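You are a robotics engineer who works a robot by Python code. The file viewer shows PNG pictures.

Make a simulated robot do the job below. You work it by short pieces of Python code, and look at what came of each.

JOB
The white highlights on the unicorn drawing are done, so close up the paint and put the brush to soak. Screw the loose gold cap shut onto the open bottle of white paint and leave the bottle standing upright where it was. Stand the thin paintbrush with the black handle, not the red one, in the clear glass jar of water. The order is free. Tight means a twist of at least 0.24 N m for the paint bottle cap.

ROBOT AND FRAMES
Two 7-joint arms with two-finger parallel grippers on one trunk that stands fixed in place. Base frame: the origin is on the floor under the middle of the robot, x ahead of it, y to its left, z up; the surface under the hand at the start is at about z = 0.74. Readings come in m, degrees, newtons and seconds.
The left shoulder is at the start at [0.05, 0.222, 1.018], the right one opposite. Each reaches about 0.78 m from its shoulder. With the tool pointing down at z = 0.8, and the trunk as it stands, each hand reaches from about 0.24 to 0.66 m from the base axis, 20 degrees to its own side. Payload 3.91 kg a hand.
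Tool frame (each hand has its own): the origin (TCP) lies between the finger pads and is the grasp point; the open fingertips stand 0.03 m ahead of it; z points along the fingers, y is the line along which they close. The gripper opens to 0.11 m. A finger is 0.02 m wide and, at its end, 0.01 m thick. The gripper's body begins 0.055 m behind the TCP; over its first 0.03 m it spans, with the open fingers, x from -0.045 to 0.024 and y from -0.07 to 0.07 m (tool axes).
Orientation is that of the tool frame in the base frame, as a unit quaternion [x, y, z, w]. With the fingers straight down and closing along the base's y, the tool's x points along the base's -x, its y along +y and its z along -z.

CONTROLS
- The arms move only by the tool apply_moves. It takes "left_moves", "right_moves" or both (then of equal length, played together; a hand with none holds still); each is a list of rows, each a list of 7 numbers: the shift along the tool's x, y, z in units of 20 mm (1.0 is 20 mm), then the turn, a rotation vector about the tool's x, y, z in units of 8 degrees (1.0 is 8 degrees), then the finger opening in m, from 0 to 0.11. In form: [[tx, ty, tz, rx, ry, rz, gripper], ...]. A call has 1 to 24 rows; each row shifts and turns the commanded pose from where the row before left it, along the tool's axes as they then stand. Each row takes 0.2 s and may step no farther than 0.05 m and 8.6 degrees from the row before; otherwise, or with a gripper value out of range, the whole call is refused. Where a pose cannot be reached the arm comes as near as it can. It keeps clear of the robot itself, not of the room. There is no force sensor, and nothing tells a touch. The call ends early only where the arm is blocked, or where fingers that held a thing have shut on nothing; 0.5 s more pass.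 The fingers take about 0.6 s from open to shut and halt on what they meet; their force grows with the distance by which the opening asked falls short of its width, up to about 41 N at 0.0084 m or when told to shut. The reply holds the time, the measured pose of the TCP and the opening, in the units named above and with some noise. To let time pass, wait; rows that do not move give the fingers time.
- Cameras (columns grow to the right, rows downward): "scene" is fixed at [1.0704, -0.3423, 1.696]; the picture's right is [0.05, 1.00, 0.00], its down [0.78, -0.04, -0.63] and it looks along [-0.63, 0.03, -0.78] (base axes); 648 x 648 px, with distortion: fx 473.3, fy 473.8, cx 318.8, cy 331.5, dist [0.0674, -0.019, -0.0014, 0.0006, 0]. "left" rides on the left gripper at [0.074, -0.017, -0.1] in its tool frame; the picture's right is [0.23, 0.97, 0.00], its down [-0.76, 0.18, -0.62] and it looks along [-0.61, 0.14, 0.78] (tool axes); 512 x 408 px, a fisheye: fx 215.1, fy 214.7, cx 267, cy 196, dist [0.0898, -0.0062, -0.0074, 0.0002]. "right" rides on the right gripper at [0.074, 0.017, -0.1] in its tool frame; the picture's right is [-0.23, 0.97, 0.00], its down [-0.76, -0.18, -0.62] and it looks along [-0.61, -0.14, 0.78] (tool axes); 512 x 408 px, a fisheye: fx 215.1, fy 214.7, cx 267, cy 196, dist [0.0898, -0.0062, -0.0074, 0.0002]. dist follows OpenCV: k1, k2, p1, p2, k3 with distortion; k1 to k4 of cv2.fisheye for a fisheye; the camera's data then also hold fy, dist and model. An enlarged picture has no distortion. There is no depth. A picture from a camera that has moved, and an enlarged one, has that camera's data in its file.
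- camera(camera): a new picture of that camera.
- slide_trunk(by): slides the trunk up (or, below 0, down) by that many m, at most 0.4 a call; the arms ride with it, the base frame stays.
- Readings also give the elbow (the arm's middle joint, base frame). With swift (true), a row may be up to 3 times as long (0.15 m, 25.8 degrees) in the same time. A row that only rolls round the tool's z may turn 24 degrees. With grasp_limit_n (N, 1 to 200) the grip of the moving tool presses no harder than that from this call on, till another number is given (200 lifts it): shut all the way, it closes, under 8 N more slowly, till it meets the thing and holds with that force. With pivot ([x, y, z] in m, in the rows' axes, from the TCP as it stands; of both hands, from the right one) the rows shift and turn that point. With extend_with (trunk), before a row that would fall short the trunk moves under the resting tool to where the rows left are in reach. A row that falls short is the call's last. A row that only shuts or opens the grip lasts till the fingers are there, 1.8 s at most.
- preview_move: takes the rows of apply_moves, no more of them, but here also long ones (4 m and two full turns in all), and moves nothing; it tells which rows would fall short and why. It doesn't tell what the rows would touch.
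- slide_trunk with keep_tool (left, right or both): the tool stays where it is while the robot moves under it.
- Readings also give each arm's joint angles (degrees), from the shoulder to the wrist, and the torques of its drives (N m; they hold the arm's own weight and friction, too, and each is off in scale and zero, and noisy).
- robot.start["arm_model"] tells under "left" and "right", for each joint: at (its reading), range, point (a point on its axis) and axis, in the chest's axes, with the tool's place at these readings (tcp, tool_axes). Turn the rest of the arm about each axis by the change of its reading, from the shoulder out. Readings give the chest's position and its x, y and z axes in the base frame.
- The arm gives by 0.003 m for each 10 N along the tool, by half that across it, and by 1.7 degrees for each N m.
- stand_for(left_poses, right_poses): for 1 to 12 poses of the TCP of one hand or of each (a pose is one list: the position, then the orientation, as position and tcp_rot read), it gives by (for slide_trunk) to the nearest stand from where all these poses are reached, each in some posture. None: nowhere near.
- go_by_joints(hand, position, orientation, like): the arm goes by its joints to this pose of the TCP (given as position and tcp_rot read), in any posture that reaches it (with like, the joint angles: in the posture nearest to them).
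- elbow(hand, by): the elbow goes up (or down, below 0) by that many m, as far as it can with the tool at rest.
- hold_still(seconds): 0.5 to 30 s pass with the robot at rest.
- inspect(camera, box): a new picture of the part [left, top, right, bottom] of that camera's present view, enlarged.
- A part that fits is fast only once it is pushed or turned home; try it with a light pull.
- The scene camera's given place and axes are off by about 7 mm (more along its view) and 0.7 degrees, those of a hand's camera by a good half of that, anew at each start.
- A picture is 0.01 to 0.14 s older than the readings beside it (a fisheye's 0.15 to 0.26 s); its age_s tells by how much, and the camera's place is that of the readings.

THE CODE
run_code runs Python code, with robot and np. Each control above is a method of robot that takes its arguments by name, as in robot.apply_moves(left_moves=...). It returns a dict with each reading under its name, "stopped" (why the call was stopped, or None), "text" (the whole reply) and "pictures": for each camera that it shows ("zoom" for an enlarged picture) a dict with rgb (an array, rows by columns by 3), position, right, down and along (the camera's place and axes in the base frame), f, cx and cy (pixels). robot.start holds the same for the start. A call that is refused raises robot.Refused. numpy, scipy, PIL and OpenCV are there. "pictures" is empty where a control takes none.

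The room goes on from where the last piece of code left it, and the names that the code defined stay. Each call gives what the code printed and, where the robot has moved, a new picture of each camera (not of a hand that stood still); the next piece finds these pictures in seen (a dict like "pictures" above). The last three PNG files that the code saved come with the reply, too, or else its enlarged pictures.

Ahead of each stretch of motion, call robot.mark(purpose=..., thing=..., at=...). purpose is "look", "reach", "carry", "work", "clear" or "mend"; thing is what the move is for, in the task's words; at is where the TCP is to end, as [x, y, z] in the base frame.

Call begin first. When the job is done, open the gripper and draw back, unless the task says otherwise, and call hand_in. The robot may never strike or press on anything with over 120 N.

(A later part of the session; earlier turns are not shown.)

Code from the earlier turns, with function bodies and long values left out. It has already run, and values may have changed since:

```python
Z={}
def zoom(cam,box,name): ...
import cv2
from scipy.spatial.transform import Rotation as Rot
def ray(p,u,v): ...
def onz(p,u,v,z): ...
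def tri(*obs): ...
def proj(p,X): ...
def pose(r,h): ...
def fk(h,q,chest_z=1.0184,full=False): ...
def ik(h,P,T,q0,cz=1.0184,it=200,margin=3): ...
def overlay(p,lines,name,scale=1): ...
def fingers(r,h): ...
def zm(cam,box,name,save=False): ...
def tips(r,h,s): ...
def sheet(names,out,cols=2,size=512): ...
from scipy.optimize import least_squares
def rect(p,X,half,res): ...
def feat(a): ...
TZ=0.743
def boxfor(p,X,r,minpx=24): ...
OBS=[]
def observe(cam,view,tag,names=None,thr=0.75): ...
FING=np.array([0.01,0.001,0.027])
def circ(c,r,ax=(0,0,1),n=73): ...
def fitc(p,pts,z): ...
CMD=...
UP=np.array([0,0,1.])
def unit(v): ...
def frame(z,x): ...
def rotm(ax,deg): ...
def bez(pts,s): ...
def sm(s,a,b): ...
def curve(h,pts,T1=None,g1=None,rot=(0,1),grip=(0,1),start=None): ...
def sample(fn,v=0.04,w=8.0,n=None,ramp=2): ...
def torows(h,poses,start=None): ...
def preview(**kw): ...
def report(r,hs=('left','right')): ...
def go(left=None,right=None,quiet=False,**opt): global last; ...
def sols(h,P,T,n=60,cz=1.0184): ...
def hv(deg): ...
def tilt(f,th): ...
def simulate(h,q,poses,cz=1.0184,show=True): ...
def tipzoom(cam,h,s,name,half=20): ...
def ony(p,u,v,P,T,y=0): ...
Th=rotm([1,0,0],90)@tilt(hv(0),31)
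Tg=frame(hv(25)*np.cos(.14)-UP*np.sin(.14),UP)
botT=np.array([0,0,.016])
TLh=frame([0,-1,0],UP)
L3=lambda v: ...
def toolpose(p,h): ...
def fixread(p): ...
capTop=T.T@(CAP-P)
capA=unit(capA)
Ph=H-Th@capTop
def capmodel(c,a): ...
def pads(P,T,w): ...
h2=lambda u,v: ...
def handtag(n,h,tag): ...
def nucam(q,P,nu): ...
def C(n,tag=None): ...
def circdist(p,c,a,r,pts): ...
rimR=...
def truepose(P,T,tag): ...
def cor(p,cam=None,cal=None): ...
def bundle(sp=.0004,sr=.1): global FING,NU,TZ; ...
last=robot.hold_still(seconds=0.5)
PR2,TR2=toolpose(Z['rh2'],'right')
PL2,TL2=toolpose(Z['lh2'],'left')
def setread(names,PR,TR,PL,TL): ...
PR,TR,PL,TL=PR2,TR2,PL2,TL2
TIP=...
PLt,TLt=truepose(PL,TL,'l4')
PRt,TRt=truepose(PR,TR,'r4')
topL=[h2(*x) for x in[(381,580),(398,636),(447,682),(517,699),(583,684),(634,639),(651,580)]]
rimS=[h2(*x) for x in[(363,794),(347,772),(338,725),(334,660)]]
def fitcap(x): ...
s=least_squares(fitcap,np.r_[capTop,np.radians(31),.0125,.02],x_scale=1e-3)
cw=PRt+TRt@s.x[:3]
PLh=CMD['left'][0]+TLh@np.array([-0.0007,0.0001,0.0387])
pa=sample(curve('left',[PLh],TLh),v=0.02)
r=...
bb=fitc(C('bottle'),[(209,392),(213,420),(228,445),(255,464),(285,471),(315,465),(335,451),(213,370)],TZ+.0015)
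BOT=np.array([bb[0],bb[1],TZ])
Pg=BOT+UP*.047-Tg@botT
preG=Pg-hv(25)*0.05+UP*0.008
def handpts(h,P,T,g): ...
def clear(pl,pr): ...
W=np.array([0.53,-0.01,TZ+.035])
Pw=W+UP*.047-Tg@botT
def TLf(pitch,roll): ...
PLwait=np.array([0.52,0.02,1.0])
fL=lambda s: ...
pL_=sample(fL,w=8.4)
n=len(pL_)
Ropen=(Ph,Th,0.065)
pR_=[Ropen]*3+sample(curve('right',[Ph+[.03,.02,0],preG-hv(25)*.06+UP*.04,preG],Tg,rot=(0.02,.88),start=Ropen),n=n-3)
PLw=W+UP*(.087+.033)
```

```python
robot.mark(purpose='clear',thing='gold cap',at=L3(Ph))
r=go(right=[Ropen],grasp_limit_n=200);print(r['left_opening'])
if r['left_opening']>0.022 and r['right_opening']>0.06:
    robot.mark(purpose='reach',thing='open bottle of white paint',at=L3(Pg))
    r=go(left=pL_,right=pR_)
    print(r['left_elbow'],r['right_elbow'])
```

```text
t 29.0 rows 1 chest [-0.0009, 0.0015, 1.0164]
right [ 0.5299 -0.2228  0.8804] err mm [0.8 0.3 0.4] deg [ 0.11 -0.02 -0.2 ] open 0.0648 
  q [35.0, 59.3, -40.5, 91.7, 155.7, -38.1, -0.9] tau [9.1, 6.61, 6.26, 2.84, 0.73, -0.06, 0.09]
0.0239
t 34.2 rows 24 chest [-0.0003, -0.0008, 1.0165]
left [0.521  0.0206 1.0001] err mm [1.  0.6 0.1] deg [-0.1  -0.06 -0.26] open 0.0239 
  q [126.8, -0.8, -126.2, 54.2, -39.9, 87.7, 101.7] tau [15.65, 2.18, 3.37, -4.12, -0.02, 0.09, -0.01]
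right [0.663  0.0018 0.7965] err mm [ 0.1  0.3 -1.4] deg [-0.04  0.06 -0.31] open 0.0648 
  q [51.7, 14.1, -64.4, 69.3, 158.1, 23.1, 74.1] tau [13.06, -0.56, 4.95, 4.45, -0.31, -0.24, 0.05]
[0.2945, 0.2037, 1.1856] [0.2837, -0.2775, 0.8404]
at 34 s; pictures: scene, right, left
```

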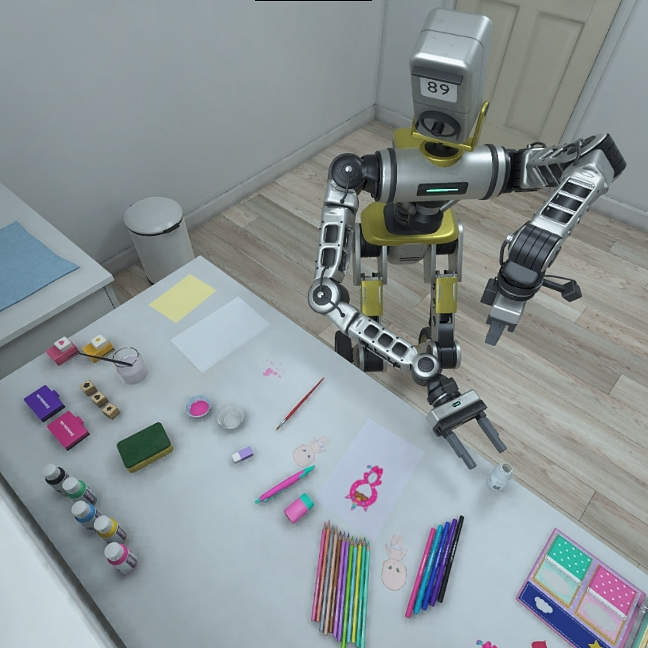

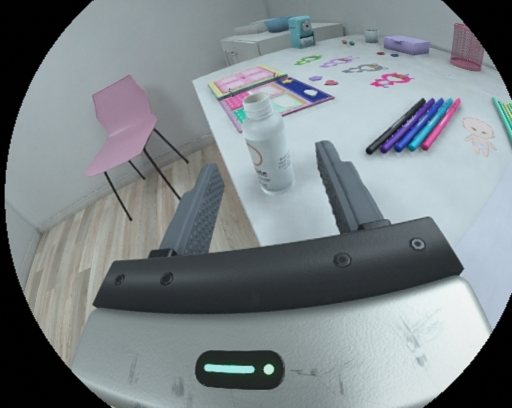

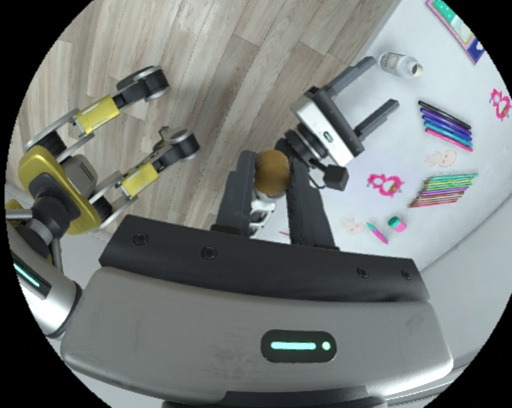

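```python
fixread(zm('right',[210,85,325,200],'rg1'));fixread(zm('left',[370,35,430,95],'lg1'))
Ls=[circ(BOT+UP*.0015,.0165),circ(BOT+UP*.087,.0103),circ(BOT+UP*.047,.0165)]
overlay(C('rg1'),Ls,'o1',2);overlay(C('lg1'),Ls,'o2',1)
```

```text
at 34 s; pictures: o1.png, o2.png
```

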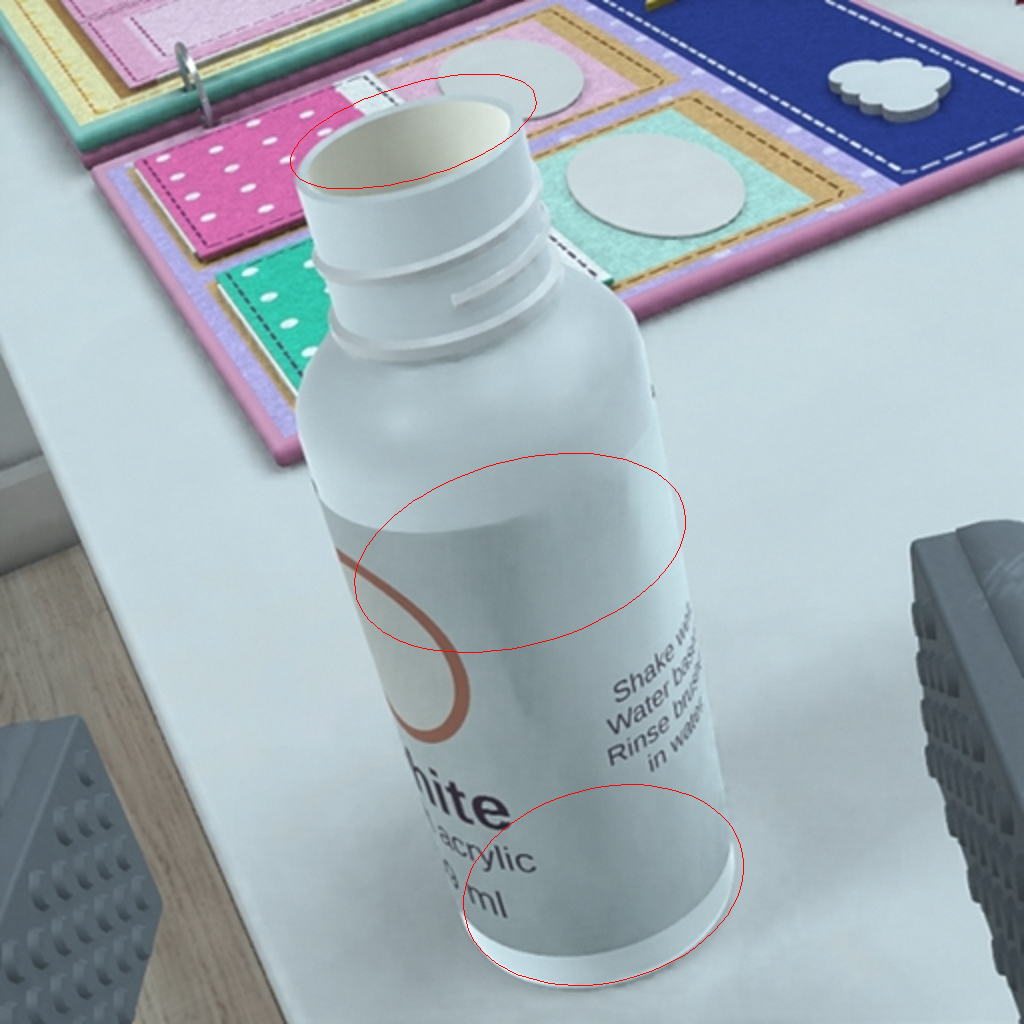

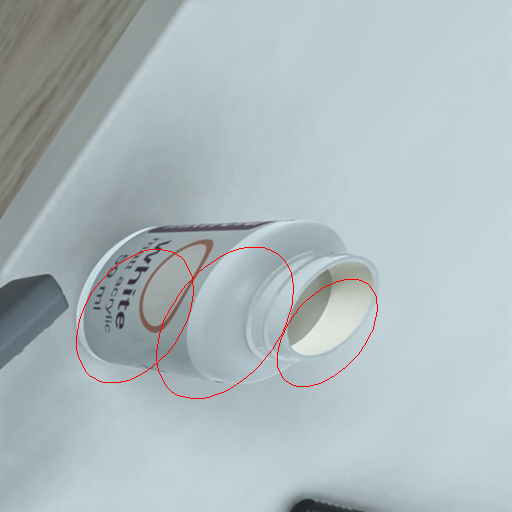

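```python
BOT=np.array([0.7219,0.0297,TZ]);Pg=BOT+UP*.0475-Tg@botT
r=go(right=sample(curve('right',[Pg],Tg),v=0.025))
if not r['stopped'] and np.linalg.norm(pose(r,'right')[0]-Pg)<0.0025:
    r=go(right=[(Pg,Tg,0.0)],grasp_limit_n=16)
fixread(zm('right',[190,75,350,235],'rg2'));fixread(zm('left',[370,35,430,95],'lg2'));zm('scene',[478,452,526,500],'sg2')
Ls=[circ(BOT+UP*.0015,.0165),circ(BOT+UP*.087,.0103),circ(BOT+UP*.047,.0165)]
overlay(C('rg2'),Ls,'o1',2);overlay(C('lg2'),Ls,'o2',2);overlay(C('sg2'),Ls,'o3',1)
```

```text
t 35.6 rows 5 chest [-0.0004, -0.0008, 1.0165]
right [0.7082 0.0233 0.7896] err mm [ 0.7  0.3 -0.8] deg [-0.14  0.16 -0.24] open 0.0648 
  q [54.9, 2.2, -58.2, 47.3, 149.9, 12.3, 76.4] tau [14.17, -1.51, 3.62, 4.94, -0.2, -0.24, 0.09]
t 37.9 rows 1 chest [-0.0004, -0.0008, 1.0165]
right [0.7089 0.0218 0.7897] err mm [ 1.4 -1.2 -0.7] deg [-0.22 -0.02 -0.28] open 0.032 
  q [55.1, 2.1, -58.3, 47.2, 150.1, 12.3, 76.4] tau [14.52, -1.05, 3.29, 4.84, -0.04, -0.27, 0.06]
at 38 s; pictures: scene, right, o1.png, o2.png, o3.png
```

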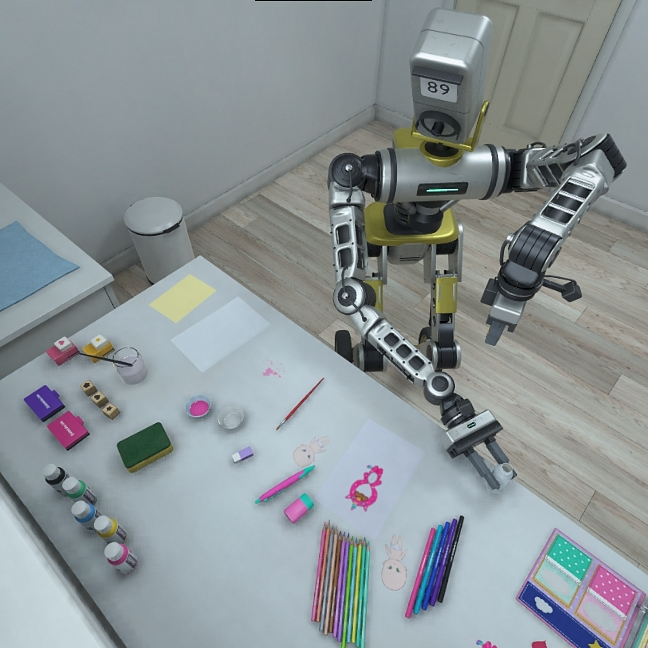

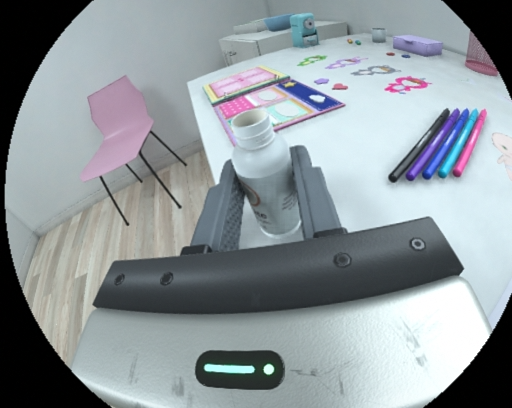

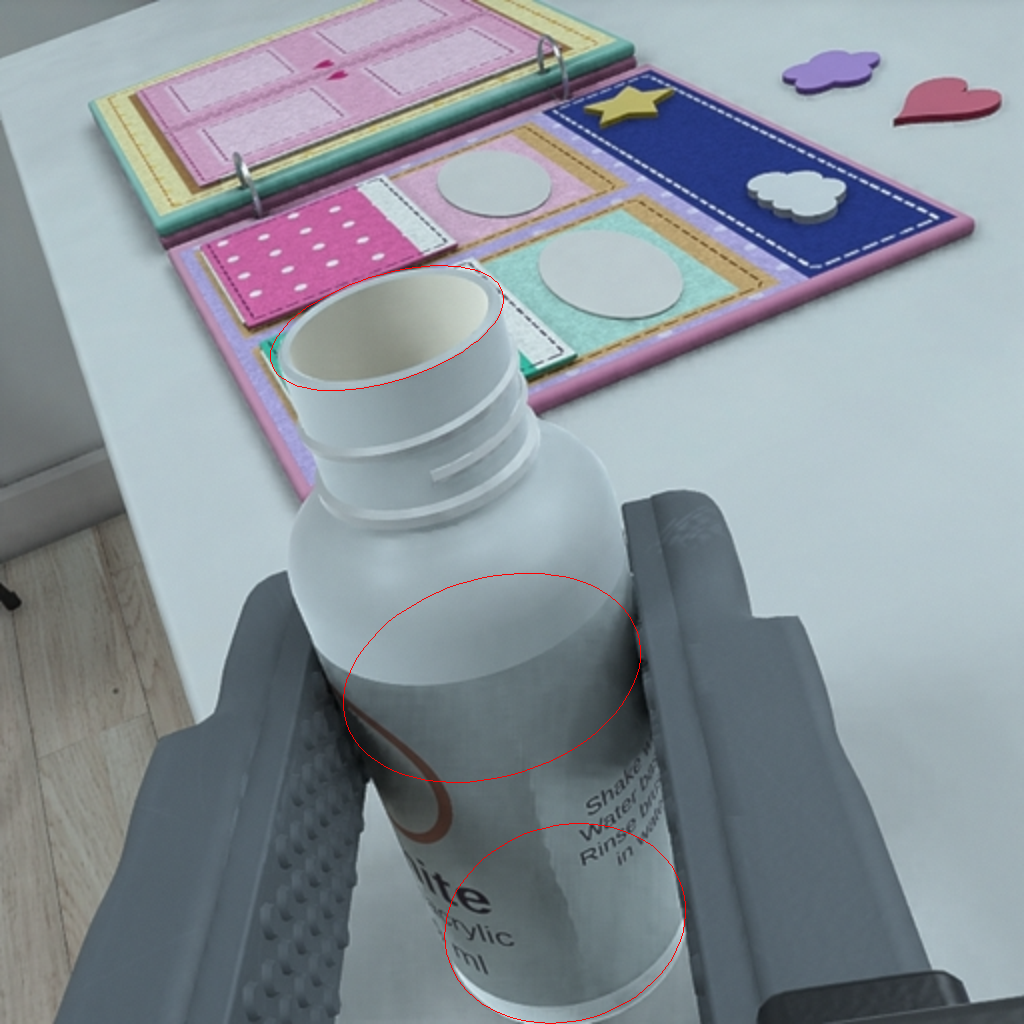

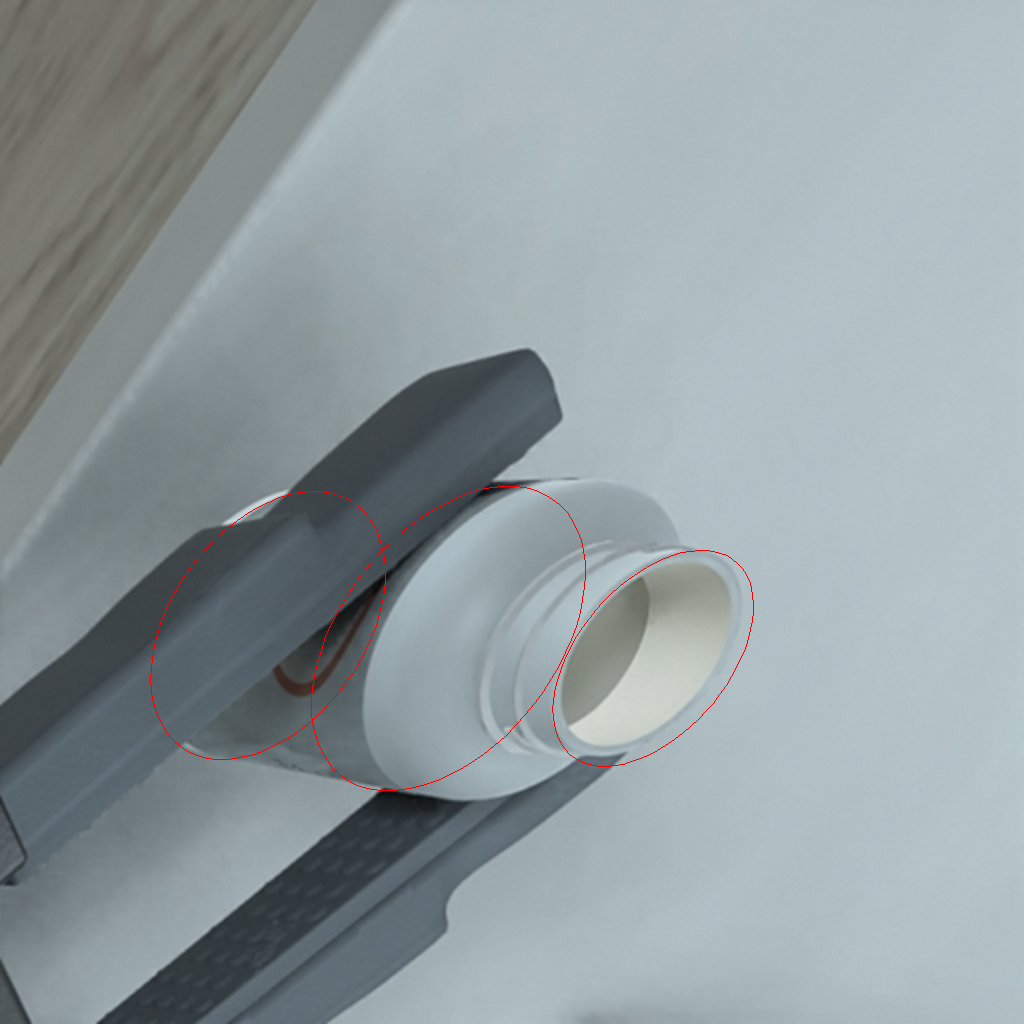

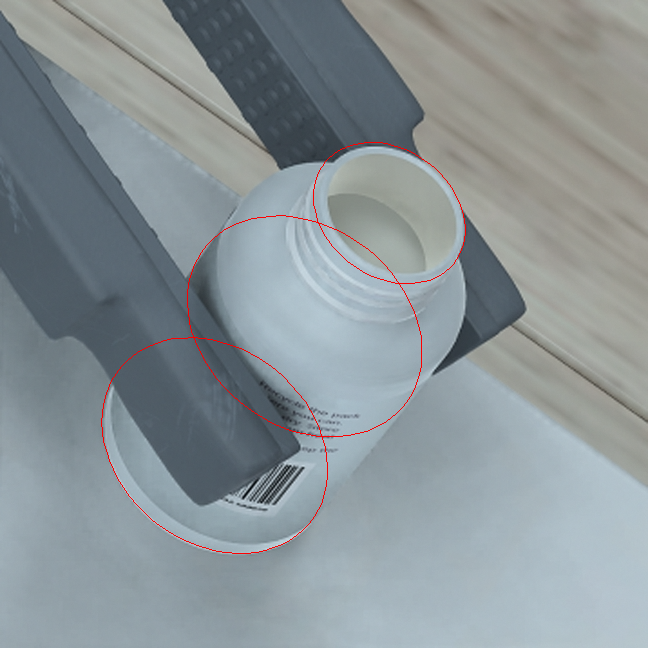

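```python
Pg_m,Tg_m=toolpose(Z['rg2'],'right')
neckT=Tg_m.T@(BOT+UP*.087-Pg_m);axT=Tg_m.T@UP;print(neckT,axT)
rimT=np.array([0.0005,0,0.0335])
NECK=np.array([0.535,-0.01,TZ+.035+.087]);Pw=NECK-Tg@neckT
PHI=208;TLw=TLf(90,PHI);PLa=NECK+UP*.011-TLw@rimT
fR=curve('right',[Pg+UP*.045,Pw+[.05,.01,0],Pw],Tg)
fL=curve('left',[PLwait+[0.005,-0.01,0.0],PLa+UP*.1,PLa],TLw)
n=13
pR_=sample(fR,n=n-3);pR_+=[pR_[-1]]*3
ease=lambda t:t*t*(3-2*t)
pL_=[(fL(ease((i+1)/n))[0],fL(ease((i+1)/n))[1],0.0) for i in range(n)]
print([clear(a,b) for a,b in zip(pL_,pR_)],[round(float((a[0]+a[1]@rimT-b[0]-b[1]@neckT)[2]),3) for a,b in zip(pL_,pR_)])
pR_+=[pR_[-1]]*2;pL_+=[pL_[-1]]*2
r=preview(left=pL_,right=pR_)
if 'fall short' not in r['text']:
    robot.mark(purpose='carry',thing='open bottle of white paint, under the gold cap',at=L3(Pw))
    r=go(left=pL_,right=pR_);print(r['text'])
```

```text
[ 0.0395 -0.0002  0.0111] [ 0.9903  0.0053 -0.1392]
[0.096, 0.081, 0.062, 0.051, 0.048, 0.049, 0.047, 0.053, 0.061, 0.065, 0.058, 0.046, 0.042] [0.13, 0.118, 0.11, 0.105, 0.102, 0.097, 0.09, 0.079, 0.064, 0.046, 0.029, 0.016, 0.011]
every row is in reach
t 41.0 rows 15 chest [-0.0001, 0.0, 1.0177]
left [ 0.5342 -0.0108  0.9071] err mm [-1.  -0.4 -0. ] deg [-0.2   0.12  0.01] open 0.0239 
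  q [117.2, -6.5, -130.0, 51.9, -41.6, 78.5, 161.1] tau [17.61, 2.67, 3.38, -4.09, -0.07, 0.15, -0.05]
right [ 0.5198 -0.0174  0.8241] err mm [-0.3 -0.2 -1. ] deg [-0.04  0.06 -0.31] open 0.0319 
  q [41.7, 30.9, -67.7, 110.8, 158.8, 46.5, 71.2] tau [10.29, 0.29, 5.41, 4.5, -0.7, -0.41, 0.07]
t: 41.0
left_position: [0.5342, -0.0108, 0.9071]
left_tcp_rot: [0.515, 0.857, 0.002, 0.0]
left_opening: 0.0239
left_joint angles: [117.2, -6.5, -130.0, 51.9, -41.6, 78.5, 161.1]
left_joint torques: [17.61, 2.67, 3.38, -4.09, -0.07, 0.15, -0.05]
left_elbow: [0.3177, 0.173, 1.1377]
right_position: [0.5198, -0.0174, 0.8241]
right_tcp_rot: [0.736, 0.165, 0.641, -0.14]
right_opening: 0.0319
right_joint angles: [41.7, 30.9, -67.7, 110.8, 158.8, 46.5, 71.2]
right_joint torques: [10.29, 0.29, 5.41, 4.5, -0.7, -0.41, 0.07]
right_elbow: [0.2341, -0.3629, 0.8269]
left joints allow a turn about the tool's z of: [340.0, -10.0]
right joints allow a turn about the tool's z of: [120.0, -310.0]
trunk travel left (down, up): [-0.259, 0.223]
chest position: [-0.0001, 0.0, 1.0177]
chest axes: [[1.0, 0.0, -0.0001], [0.0, 1.0, 0.0], [0.0001, 0.0, 1.0]]
at 41 s; pictures: scene, right, left
```

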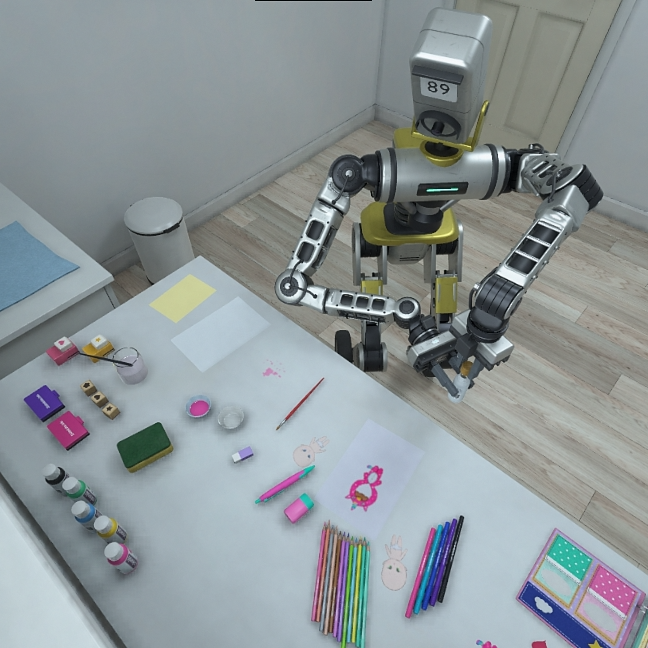

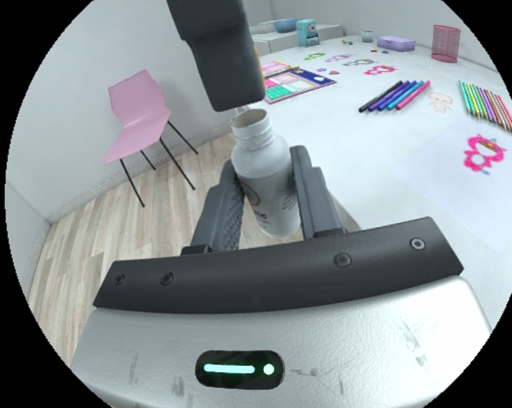

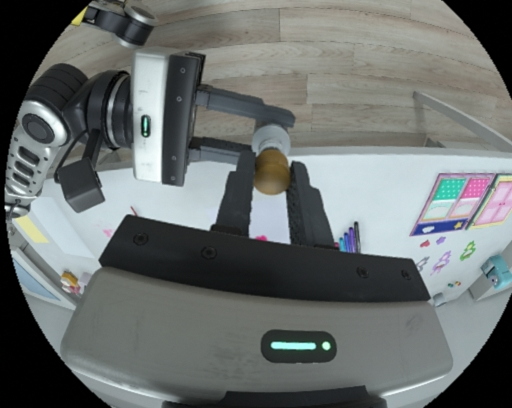

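```python
fixread(zm('right',[190,55,310,175],'rw1'));fixread(zm('left',[227,112,317,202],'lw1'));zm('scene',[437,353,487,403],'sw1')
PR,TR=toolpose(Z['rw1'],'right');PL,TL=toolpose(Z['lw1'],'left')
def models(PR,TR,PL,TL):
    nk=PR+TR@neckT;ax=TR@axT;rim=PL+TL@rimT
    return [circ(nk,.01,ax),circ(nk-ax*.0855,.0165,ax),circ(rim,.0124,TL[:,2]),circ(rim-TL[:,2]*.019,.0124,TL[:,2])]+pads(PL,TL,last['left_opening'])
Ls=models(PR,TR,PL,TL);print(PL+TL@rimT-PR-TR@neckT,TR@axT,TL[:,2])
overlay(C('rw1'),Ls,'o1',2);overlay(C('lw1'),Ls,'o2',2);overlay(C('sw1'),Ls,'o3',2)
```

```text
[-0.0026 -0.      0.0118] [-0.0002  0.0004  1.    ] [ 0.      0.0012 -1.    ]
at 41 s; pictures: o1.png, o2.png, o3.png
```

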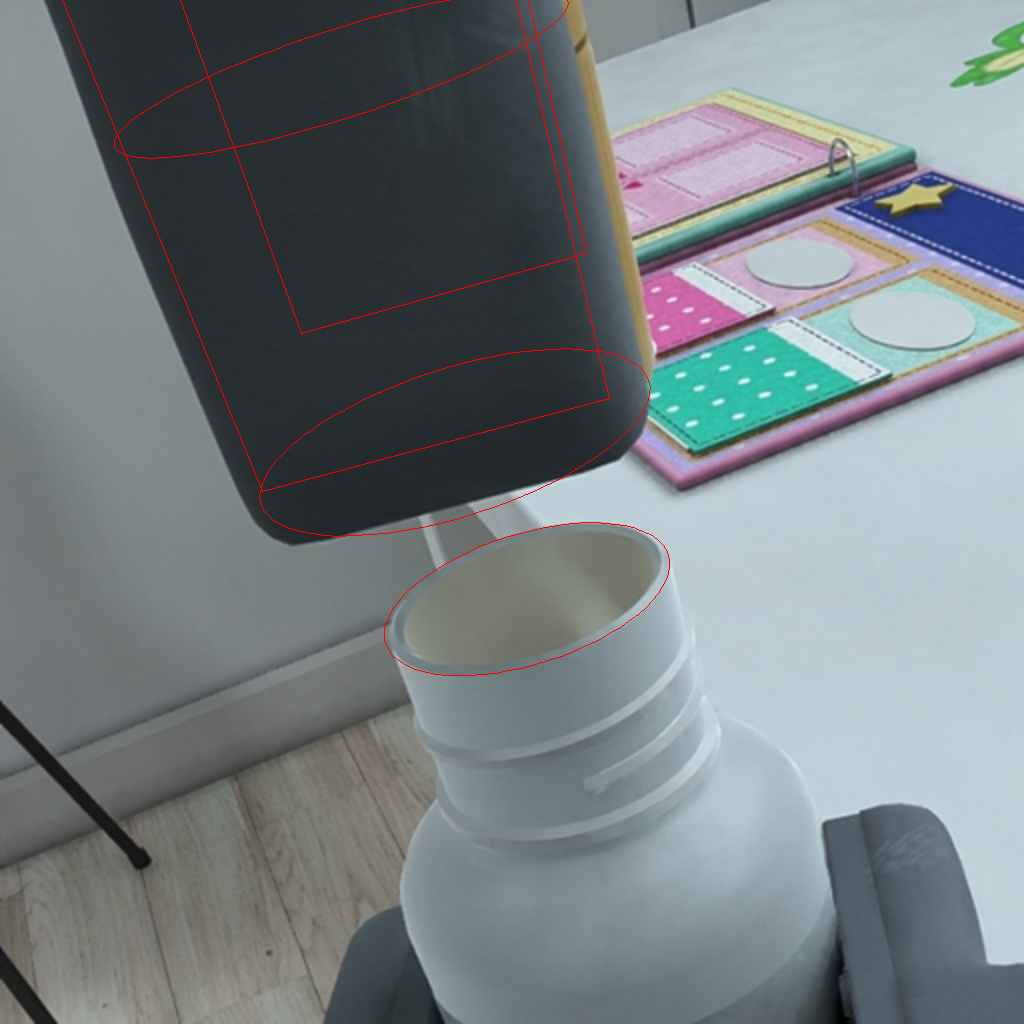

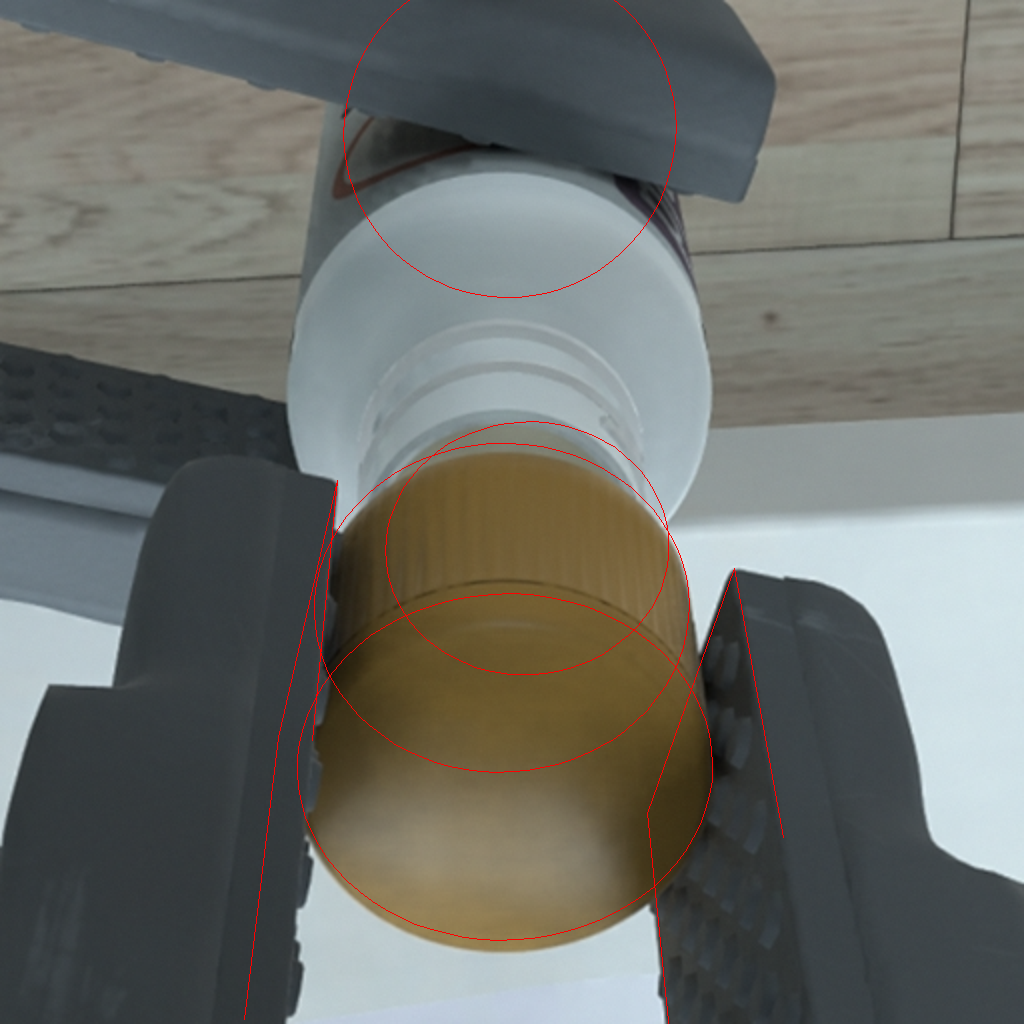

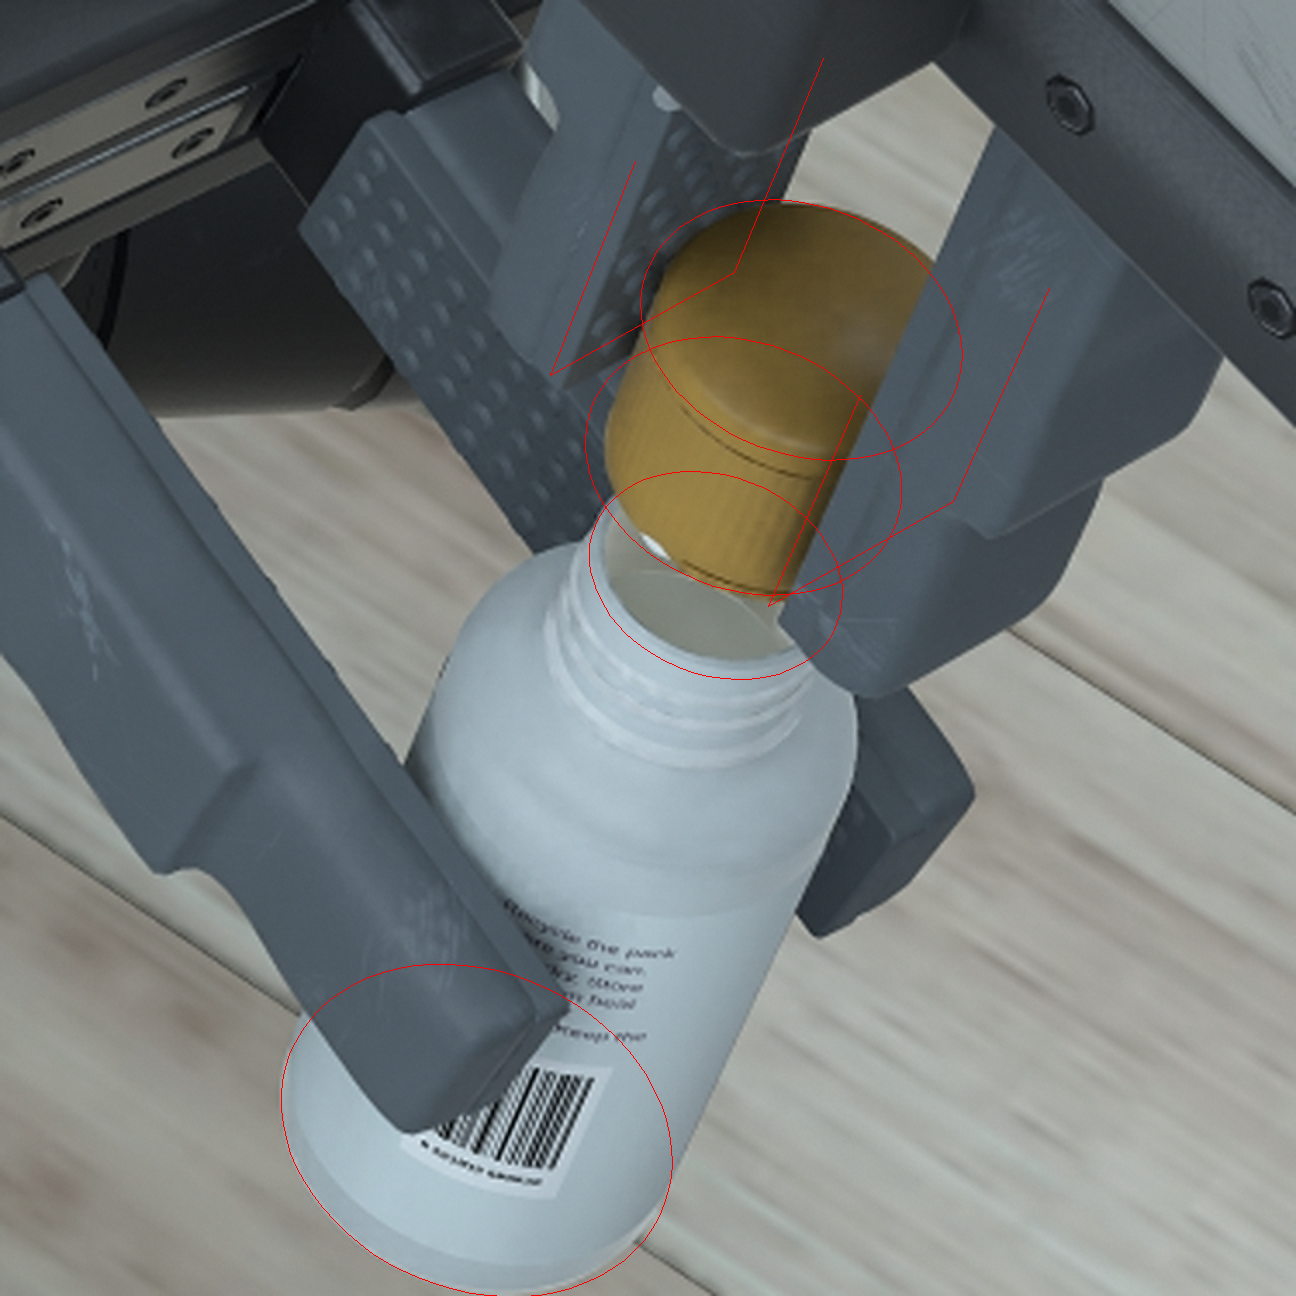

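```python
print(PL,pose(last,'left')[0],PR,pose(last,'right')[0],toolpose(seen['left'],'left')[0])
H2=lambda L:[h2(*x) for x in L]
D=dict(nR=H2([(390,634),(410,590),(480,548),(580,523),(645,531),(669,562),(640,612),(560,656),(470,672),(410,663)]),
nL=H2([(430,432),(470,414),(510,409),(560,417)]),nS=H2([(595,545),(610,598),(660,648),(730,671),(790,662)]),
shL=H2([(287,385),(712,390)]),shR=H2([(401,890),(817,805)]),
rL=H2([(500,452),(400,482),(345,530),(600,478),(665,535)]),tL=H2([(500,952),(400,928),(330,865),(600,933),(650,905)]),
rS=H2([(605,440),(620,500),(660,552),(720,587),(775,600)]),tS=H2([(790,203),(860,218),(925,262),(700,230)]),rR=H2([(655,372)]))
def fw(x,out=False):
    nR,nL=x[0:6],x[6:12]
    cR=nucam(C('rw1'),PR,nR);cL=nucam(C('lw1'),PL,nL);cS=C('sw1')
    pr,tr=PR+nR[:3],Rot.from_rotvec(nR[3:]).as_matrix()@TR;pl,tl=PL+nL[:3],Rot.from_rotvec(nL[3:]).as_matrix()@TL
    nk=pr+tr@x[12:15];ax=tr@axT;rim=pl+tl@x[15:18];a=tl[:,2];rn,rc,hc,rb=x[18:22]
    if out:return nk,rim,pr,pl
    r=circdist(cR,nk,ax,rn,D['nR'])+circdist(cL,nk,ax,rn,D['nL'])+circdist(cS,nk,ax,rn,D['nS'])+circdist(cL,nk-ax*.024,ax,rb,D['shL'])*2+circdist(cR,nk-ax*.022,ax,rb,D['shR'])
    r+=circdist(cL,rim,a,rc,D['rL'])+circdist(cL,rim-a*hc,a,rc,D['tL'])+circdist(cS,rim,a,rc,D['rS'])+circdist(cS,rim-a*hc,a,rc,D['tS'])+circdist(cR,rim,a,rc,D['rR'])
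    for c,(p,t,w),s_,xs,uv in[(cS,(pl,tl,.0239),-1,-1,(563,388)),(cS,(pl,tl,.0239),1,-1,(780,620)),(cL,(pr,tr,.0319),-1,1,(742,203)),(cS,(pr,tr,.0319),1,1,(570,1007))]:
        X=p+t@np.array([xs*FING[0],s_*(w/2+FING[1]),FING[2]]);r+=list((proj(c,X)[0]-h2(*uv))/c['f']*((X-c['position'])@c['along']))
    return np.r_[np.array(r)/.0002,nR[:3]/.001,nL[:3]/.001,nR[3:]/.003,nL[3:]/.003,x[16]/.0003,(hc-.0185)/.001]
s=least_squares(fw,np.r_[np.zeros(12),neckT,rimT,.01,.0124,.0185,.0165],x_scale=1e-3,loss='soft_l1',max_nfev=30)
print((s.x*1e3).round(2));print(s.fun.round(1))
nk,rim,pr,pl=fw(s.x,True);print('rim-neck',rim-nk,'true poses',pr,pl)
```

```text
[ 0.5327 -0.0115  0.9072] [ 0.5342 -0.0108  0.9071] [ 0.5204 -0.0184  0.8243] [ 0.5198 -0.0174  0.8241] [ 0.5327 -0.0115  0.9072]
[ 0.16  0.87 -0.33 -2.4   0.92 -0.14  1.39  0.53  0.21  0.41 -1.42 -0.44 39.84  0.06 10.15  0.55  0.07 32.52  9.75 12.17 19.51 16.69]
[-0.6  0.3 -0.2  0.   0.2 -0.1  0.3  0.4 -0.3  0.1 -0.7 -0.1  0.1  0.6  0.2 -0.3  0.1  0.2 -0.   0.  -0.3  0.  -0.3  1.2 -0.2  0.5 -0.1  0.5 -0.5  0.   0.1
  0.1 -0.8  0.2  0.7 -0.4 -1.3 -0.4 -0.1  0.3  0.7 -0.1 -1.8  0.4  1.4 -0.6  0.1  0.1 -0.2 -0.1  0.4  0.9 -0.6  0.2  0.9 -0.3  1.4  0.5  0.2 -0.8  0.3 -0.
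  0.1 -0.5 -0.1  0.2  1. ]
rim-neck [-0.0007  0.0003  0.0129] true poses [ 0.5205 -0.0175  0.824 ] [ 0.5341 -0.011   0.9074]
at 41 s; pictures: none, as the robot has not moved
```

```python
XF=s.x.copy();neckT=XF[12:15].copy();rimT=XF[15:18].copy()
last=robot.hold_still(seconds=0.5);report(last)
fixread(zm('right',[190,55,310,175],'rw2'));fixread(zm('left',[227,112,317,202],'lw2'));zm('scene',[437,353,487,403],'sw2')
print(toolpose(Z['rw2'],'right')[0],toolpose(Z['lw2'],'left')[0])
def shift(a,b,box,m=25):
    A=Z[a]['rgb'].astype(np.float32);B=Z[b]['rgb'].astype(np.float32);l,t,r_,bt=box
    mm=cv2.matchTemplate(B[t-m:bt+m,l-m:r_+m],A[t:bt,l:r_],cv2.TM_CCOEFF_NORMED);_,mx,_,(i,j)=cv2.minMaxLoc(mm);return i-m,j-m,round(mx,2)
print('bottle in left cam',shift('lw1','lw2',(150,60,370,200)),'finger in right cam',shift('rw1','rw2',(80,180,180,290)),'scene cap',shift('sw1','sw2',(320,90,480,270)),'scene bottle',shift('sw1','sw2',(200,430,370,620)))
sheet(['lw2','rw2'],'a')
```

```text
left [ 0.5343 -0.0108  0.9075] err mm [-0.9 -0.4  0.4] deg [-0.2   0.12  0.01] open 0.0239 
  q [117.2, -6.4, -129.9, 51.9, -41.6, 78.5, 161.1] tau [17.09, 2.43, 3.41, -3.74, -0.1, 0.07, -0.02]
right [ 0.5198 -0.0173  0.8242] err mm [-0.3 -0.1 -0.9] deg [-0.04  0.06 -0.31] open 0.0319 
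  q [41.7, 30.9, -67.7, 110.8, 158.8, 46.5, 71.2] tau [10.25, 0.49, 5.47, 4.4, -0.7, -0.39, 0.06]
[ 0.5204 -0.0183  0.8244] [ 0.5329 -0.0114  0.9076]
bottle in left cam (-2, -2, 1.0) finger in right cam (-2, -8, 1.0) scene cap (1, -1, 1.0) scene bottle (0, 0, 0.97)
at 42 s; pictures: scene, a.png
```

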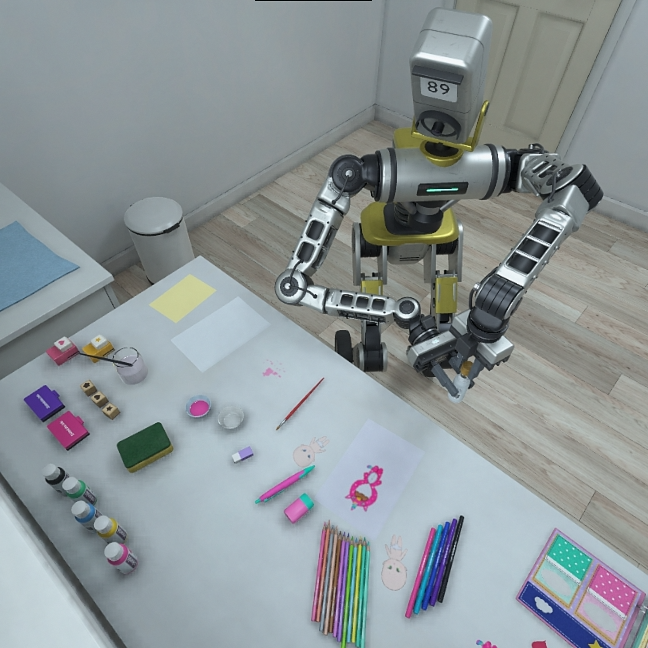

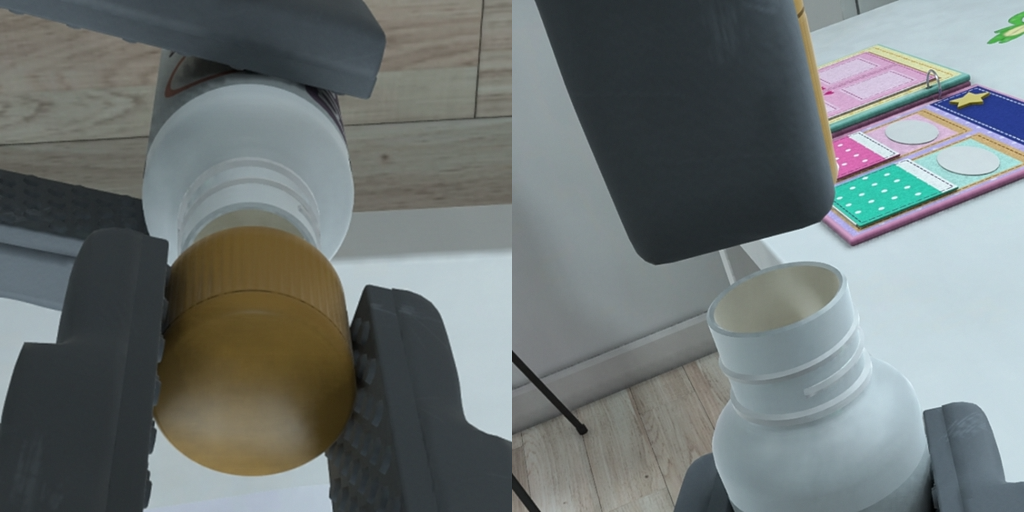

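```python
def state(r=None):
    r=r or last;pl,tl=pose(r,'left');pr,tr=pose(r,'right')
    d=pl+tl@rimT-pr-tr@neckT
    print('rim-neck mm',(d*1e3).round(1),'L err',((pl-CMD['left'][0])*1e3).round(1),np.degrees(Rot.from_matrix(CMD['left'][1].T@tl).as_rotvec()).round(2),'R err',((pr-CMD['right'][0])*1e3).round(1),np.degrees(Rot.from_matrix(CMD['right'][1].T@tr).as_rotvec()).round(2),'\n   tauL',r['left_joint torques'],'tauR',r['right_joint torques'],'open',r['left_opening'],r['right_opening'],'q7',r['left_joint angles'][6])
state()
PLs=PLa+np.array([0.0006,-0.0003,-0.0130-0.009])
robot.mark(purpose='carry',thing='gold cap, onto the bottle of white paint',at=L3(PLs))
pa=[(PLa+np.array([0.0006,-0.0003,-d]),TLw,0.0) for d in(0.005,0.0105,0.0145,0.0175,0.020,0.022)]
r=go(left=pa,quiet=True);state()
fixread(zm('right',[190,55,310,175],'rw3'));fixread(zm('left',[227,112,317,202],'lw3'));zm('scene',[437,353,487,403],'sw3',True);sheet(['lw3','rw3'],'a')
```

```text
rim-neck mm [ 0.3  0.4 12.7] L err [-0.9 -0.4  0.4] [-0.2   0.12  0.01] R err [-0.3 -0.1 -0.9] [-0.04  0.06 -0.31] 
   tauL [17.09, 2.43, 3.41, -3.74, -0.1, 0.07, -0.02] tauR [10.25, 0.49, 5.47, 4.4, -0.7, -0.39, 0.06] open 0.0239 0.0319 q7 161.1
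rim-neck mm [ 1.2  0.  -9.7] L err [-0.6 -0.2 -0.1] [ 0.1  -0.06  0.01] R err [-0.3  0.1 -1. ] [-0.12  0.23 -0.26] 
   tauL [16.89, 2.82, 3.39, -3.93, -0.24, 0.15, -0.03] tauR [10.0, 0.44, 5.81, 4.23, -0.73, -0.37, 0.06] open 0.0239 0.0319 q7 161.6
at 43 s; pictures: scene, left, sw3.png, a.png
```

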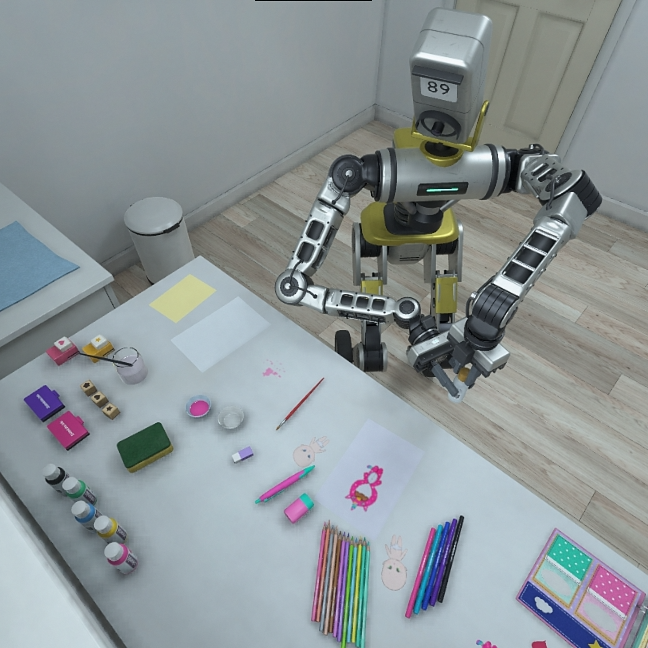

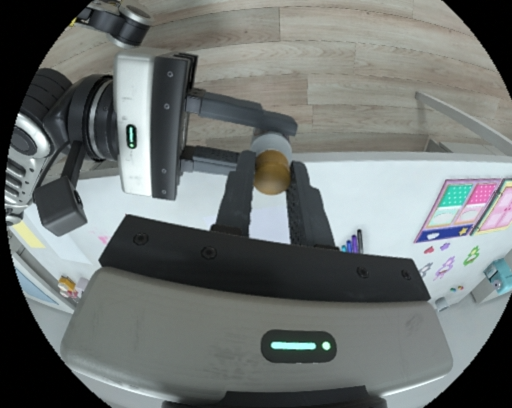

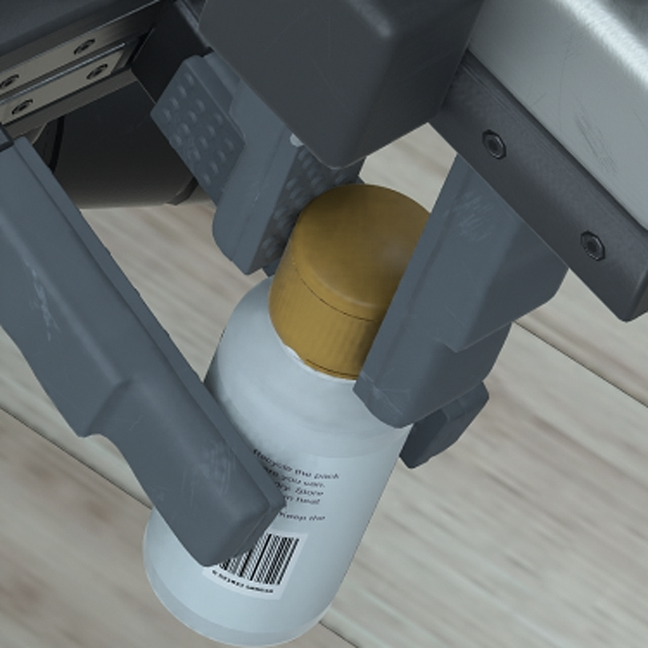

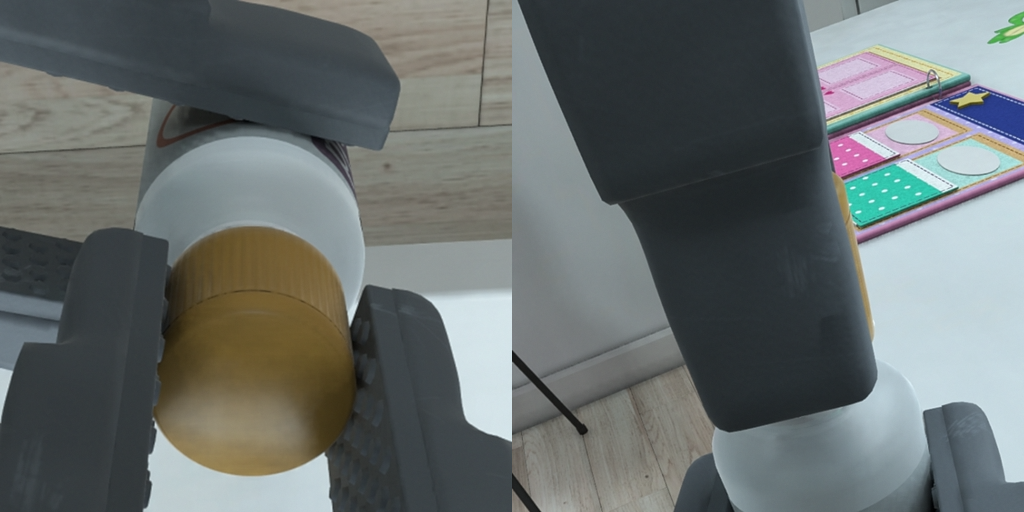

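```python
P0=CMD['left'][0].copy()
robot.mark(purpose='work',thing='gold cap',at=L3(P0-UP*.0025))
r=go(left=[(P0-UP*d+np.array([-.0002,0,0]),TLw,0.0) for d in(.0013,.0025)],quiet=True);state()
fixread(zm('left',[227,112,317,202],'lw4'));fixread(zm('right',[190,55,310,175],'rw4'));sheet(['lw4','rw4'],'a')
print('cap in left',shift('lw3','lw4',(170,280,340,485)),'bottle in right',shift('rw3','rw4',(190,445,430,486)))
```

```text
rim-neck mm [ 1.2  2.2 -9.5] L err [ 0.1 -0.3  0.7] [ 0.1  -0.06  0.01] R err [ 0.1 -2.2 -2.9] [-0.12  0.08 -0.22] 
   tauL [15.65, 1.72, 2.7, -3.41, -0.27, 0.08, -0.02] tauR [10.97, 0.54, 6.7, 5.09, -1.14, -0.6, 0.1] open 0.0239 0.0319 q7 161.7
cap in left (0, 0, 1.0) bottle in right (0, 0, 0.99)
at 44 s; pictures: scene, a.png
```

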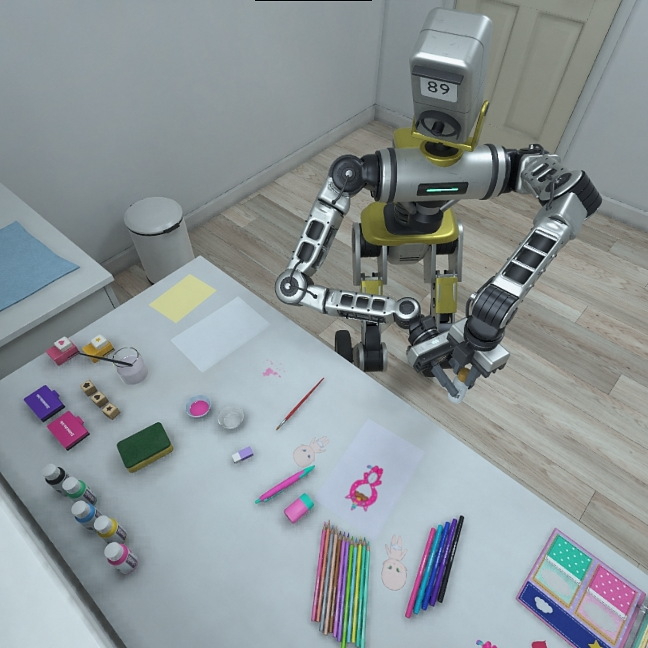

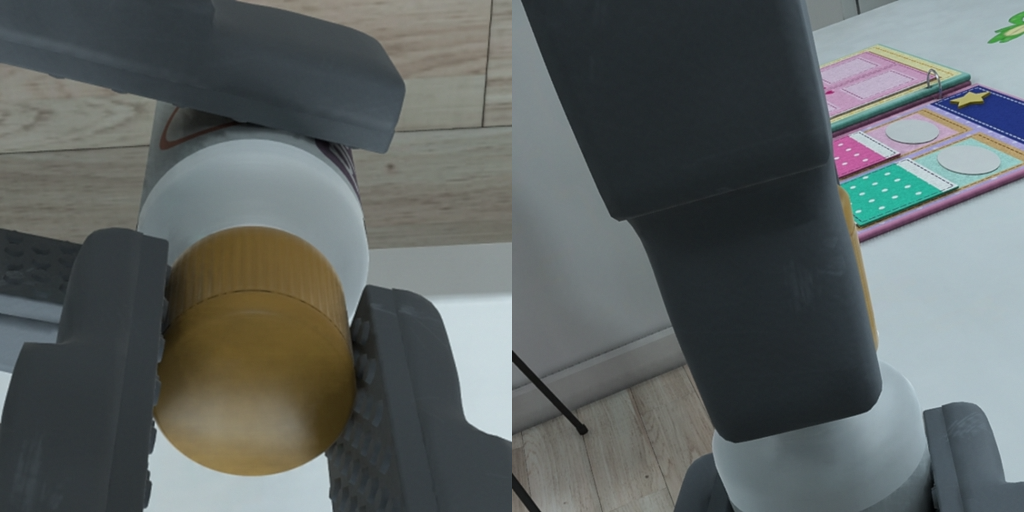

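```python
AX0=CMD['left'][0]+TLw@np.array([rimT[0],0,0]);TURN=0.0;FEED=0.003/360
def spose(a):
    T=TLw@rotm([0,0,1],a);return (AX0-UP*FEED*a-T@np.array([rimT[0],0,0]),T,0.0)
preview(left=[spose(a) for a in np.arange(15,331,15)])
angs=np.cumsum([10,16]+[20]*9+[12])
robot.mark(purpose='work',thing='gold cap, screwed onto the bottle of white paint',at=L3(spose(300)[0]))
try:
    r=go(left=[spose(a) for a in angs],quiet=True)
except robot.Refused as e:
    print('refused',e);r=go(left=[spose(a) for a in angs],quiet=True,swift=True)
TURN=angs[-1];state()
def pics(k):
    fixread(zm('left',[227,112,317,202],f'lw{k}'));fixread(zm('right',[190,55,310,175],f'rw{k}'));fixread(zm('right',[190,75,350,235],f'rg{k}'));zm('scene',[437,353,487,403],f'sw{k}');sheet([f'lw{k}',f'rw{k}',f'rg{k}',f'sw{k}'],'a')
pics(5)
```

```text
every row is in reach
rim-neck mm [  0.5   2.  -11.2] L err [-0.8 -0.4  0.7] [ 0.24 -0.1  -0.18] R err [-0.3 -2.1 -2.9] [-0.13 -0.31 -0.14] 
   tauL [15.57, 1.3, 4.2, -1.49, -0.29, -0.15, -0.07] tauR [11.95, -0.78, 6.97, 5.94, -1.5, -0.93, 0.0] open 0.0239 0.0319 q7 -48.3
at 46 s; pictures: scene, left, a.png
```

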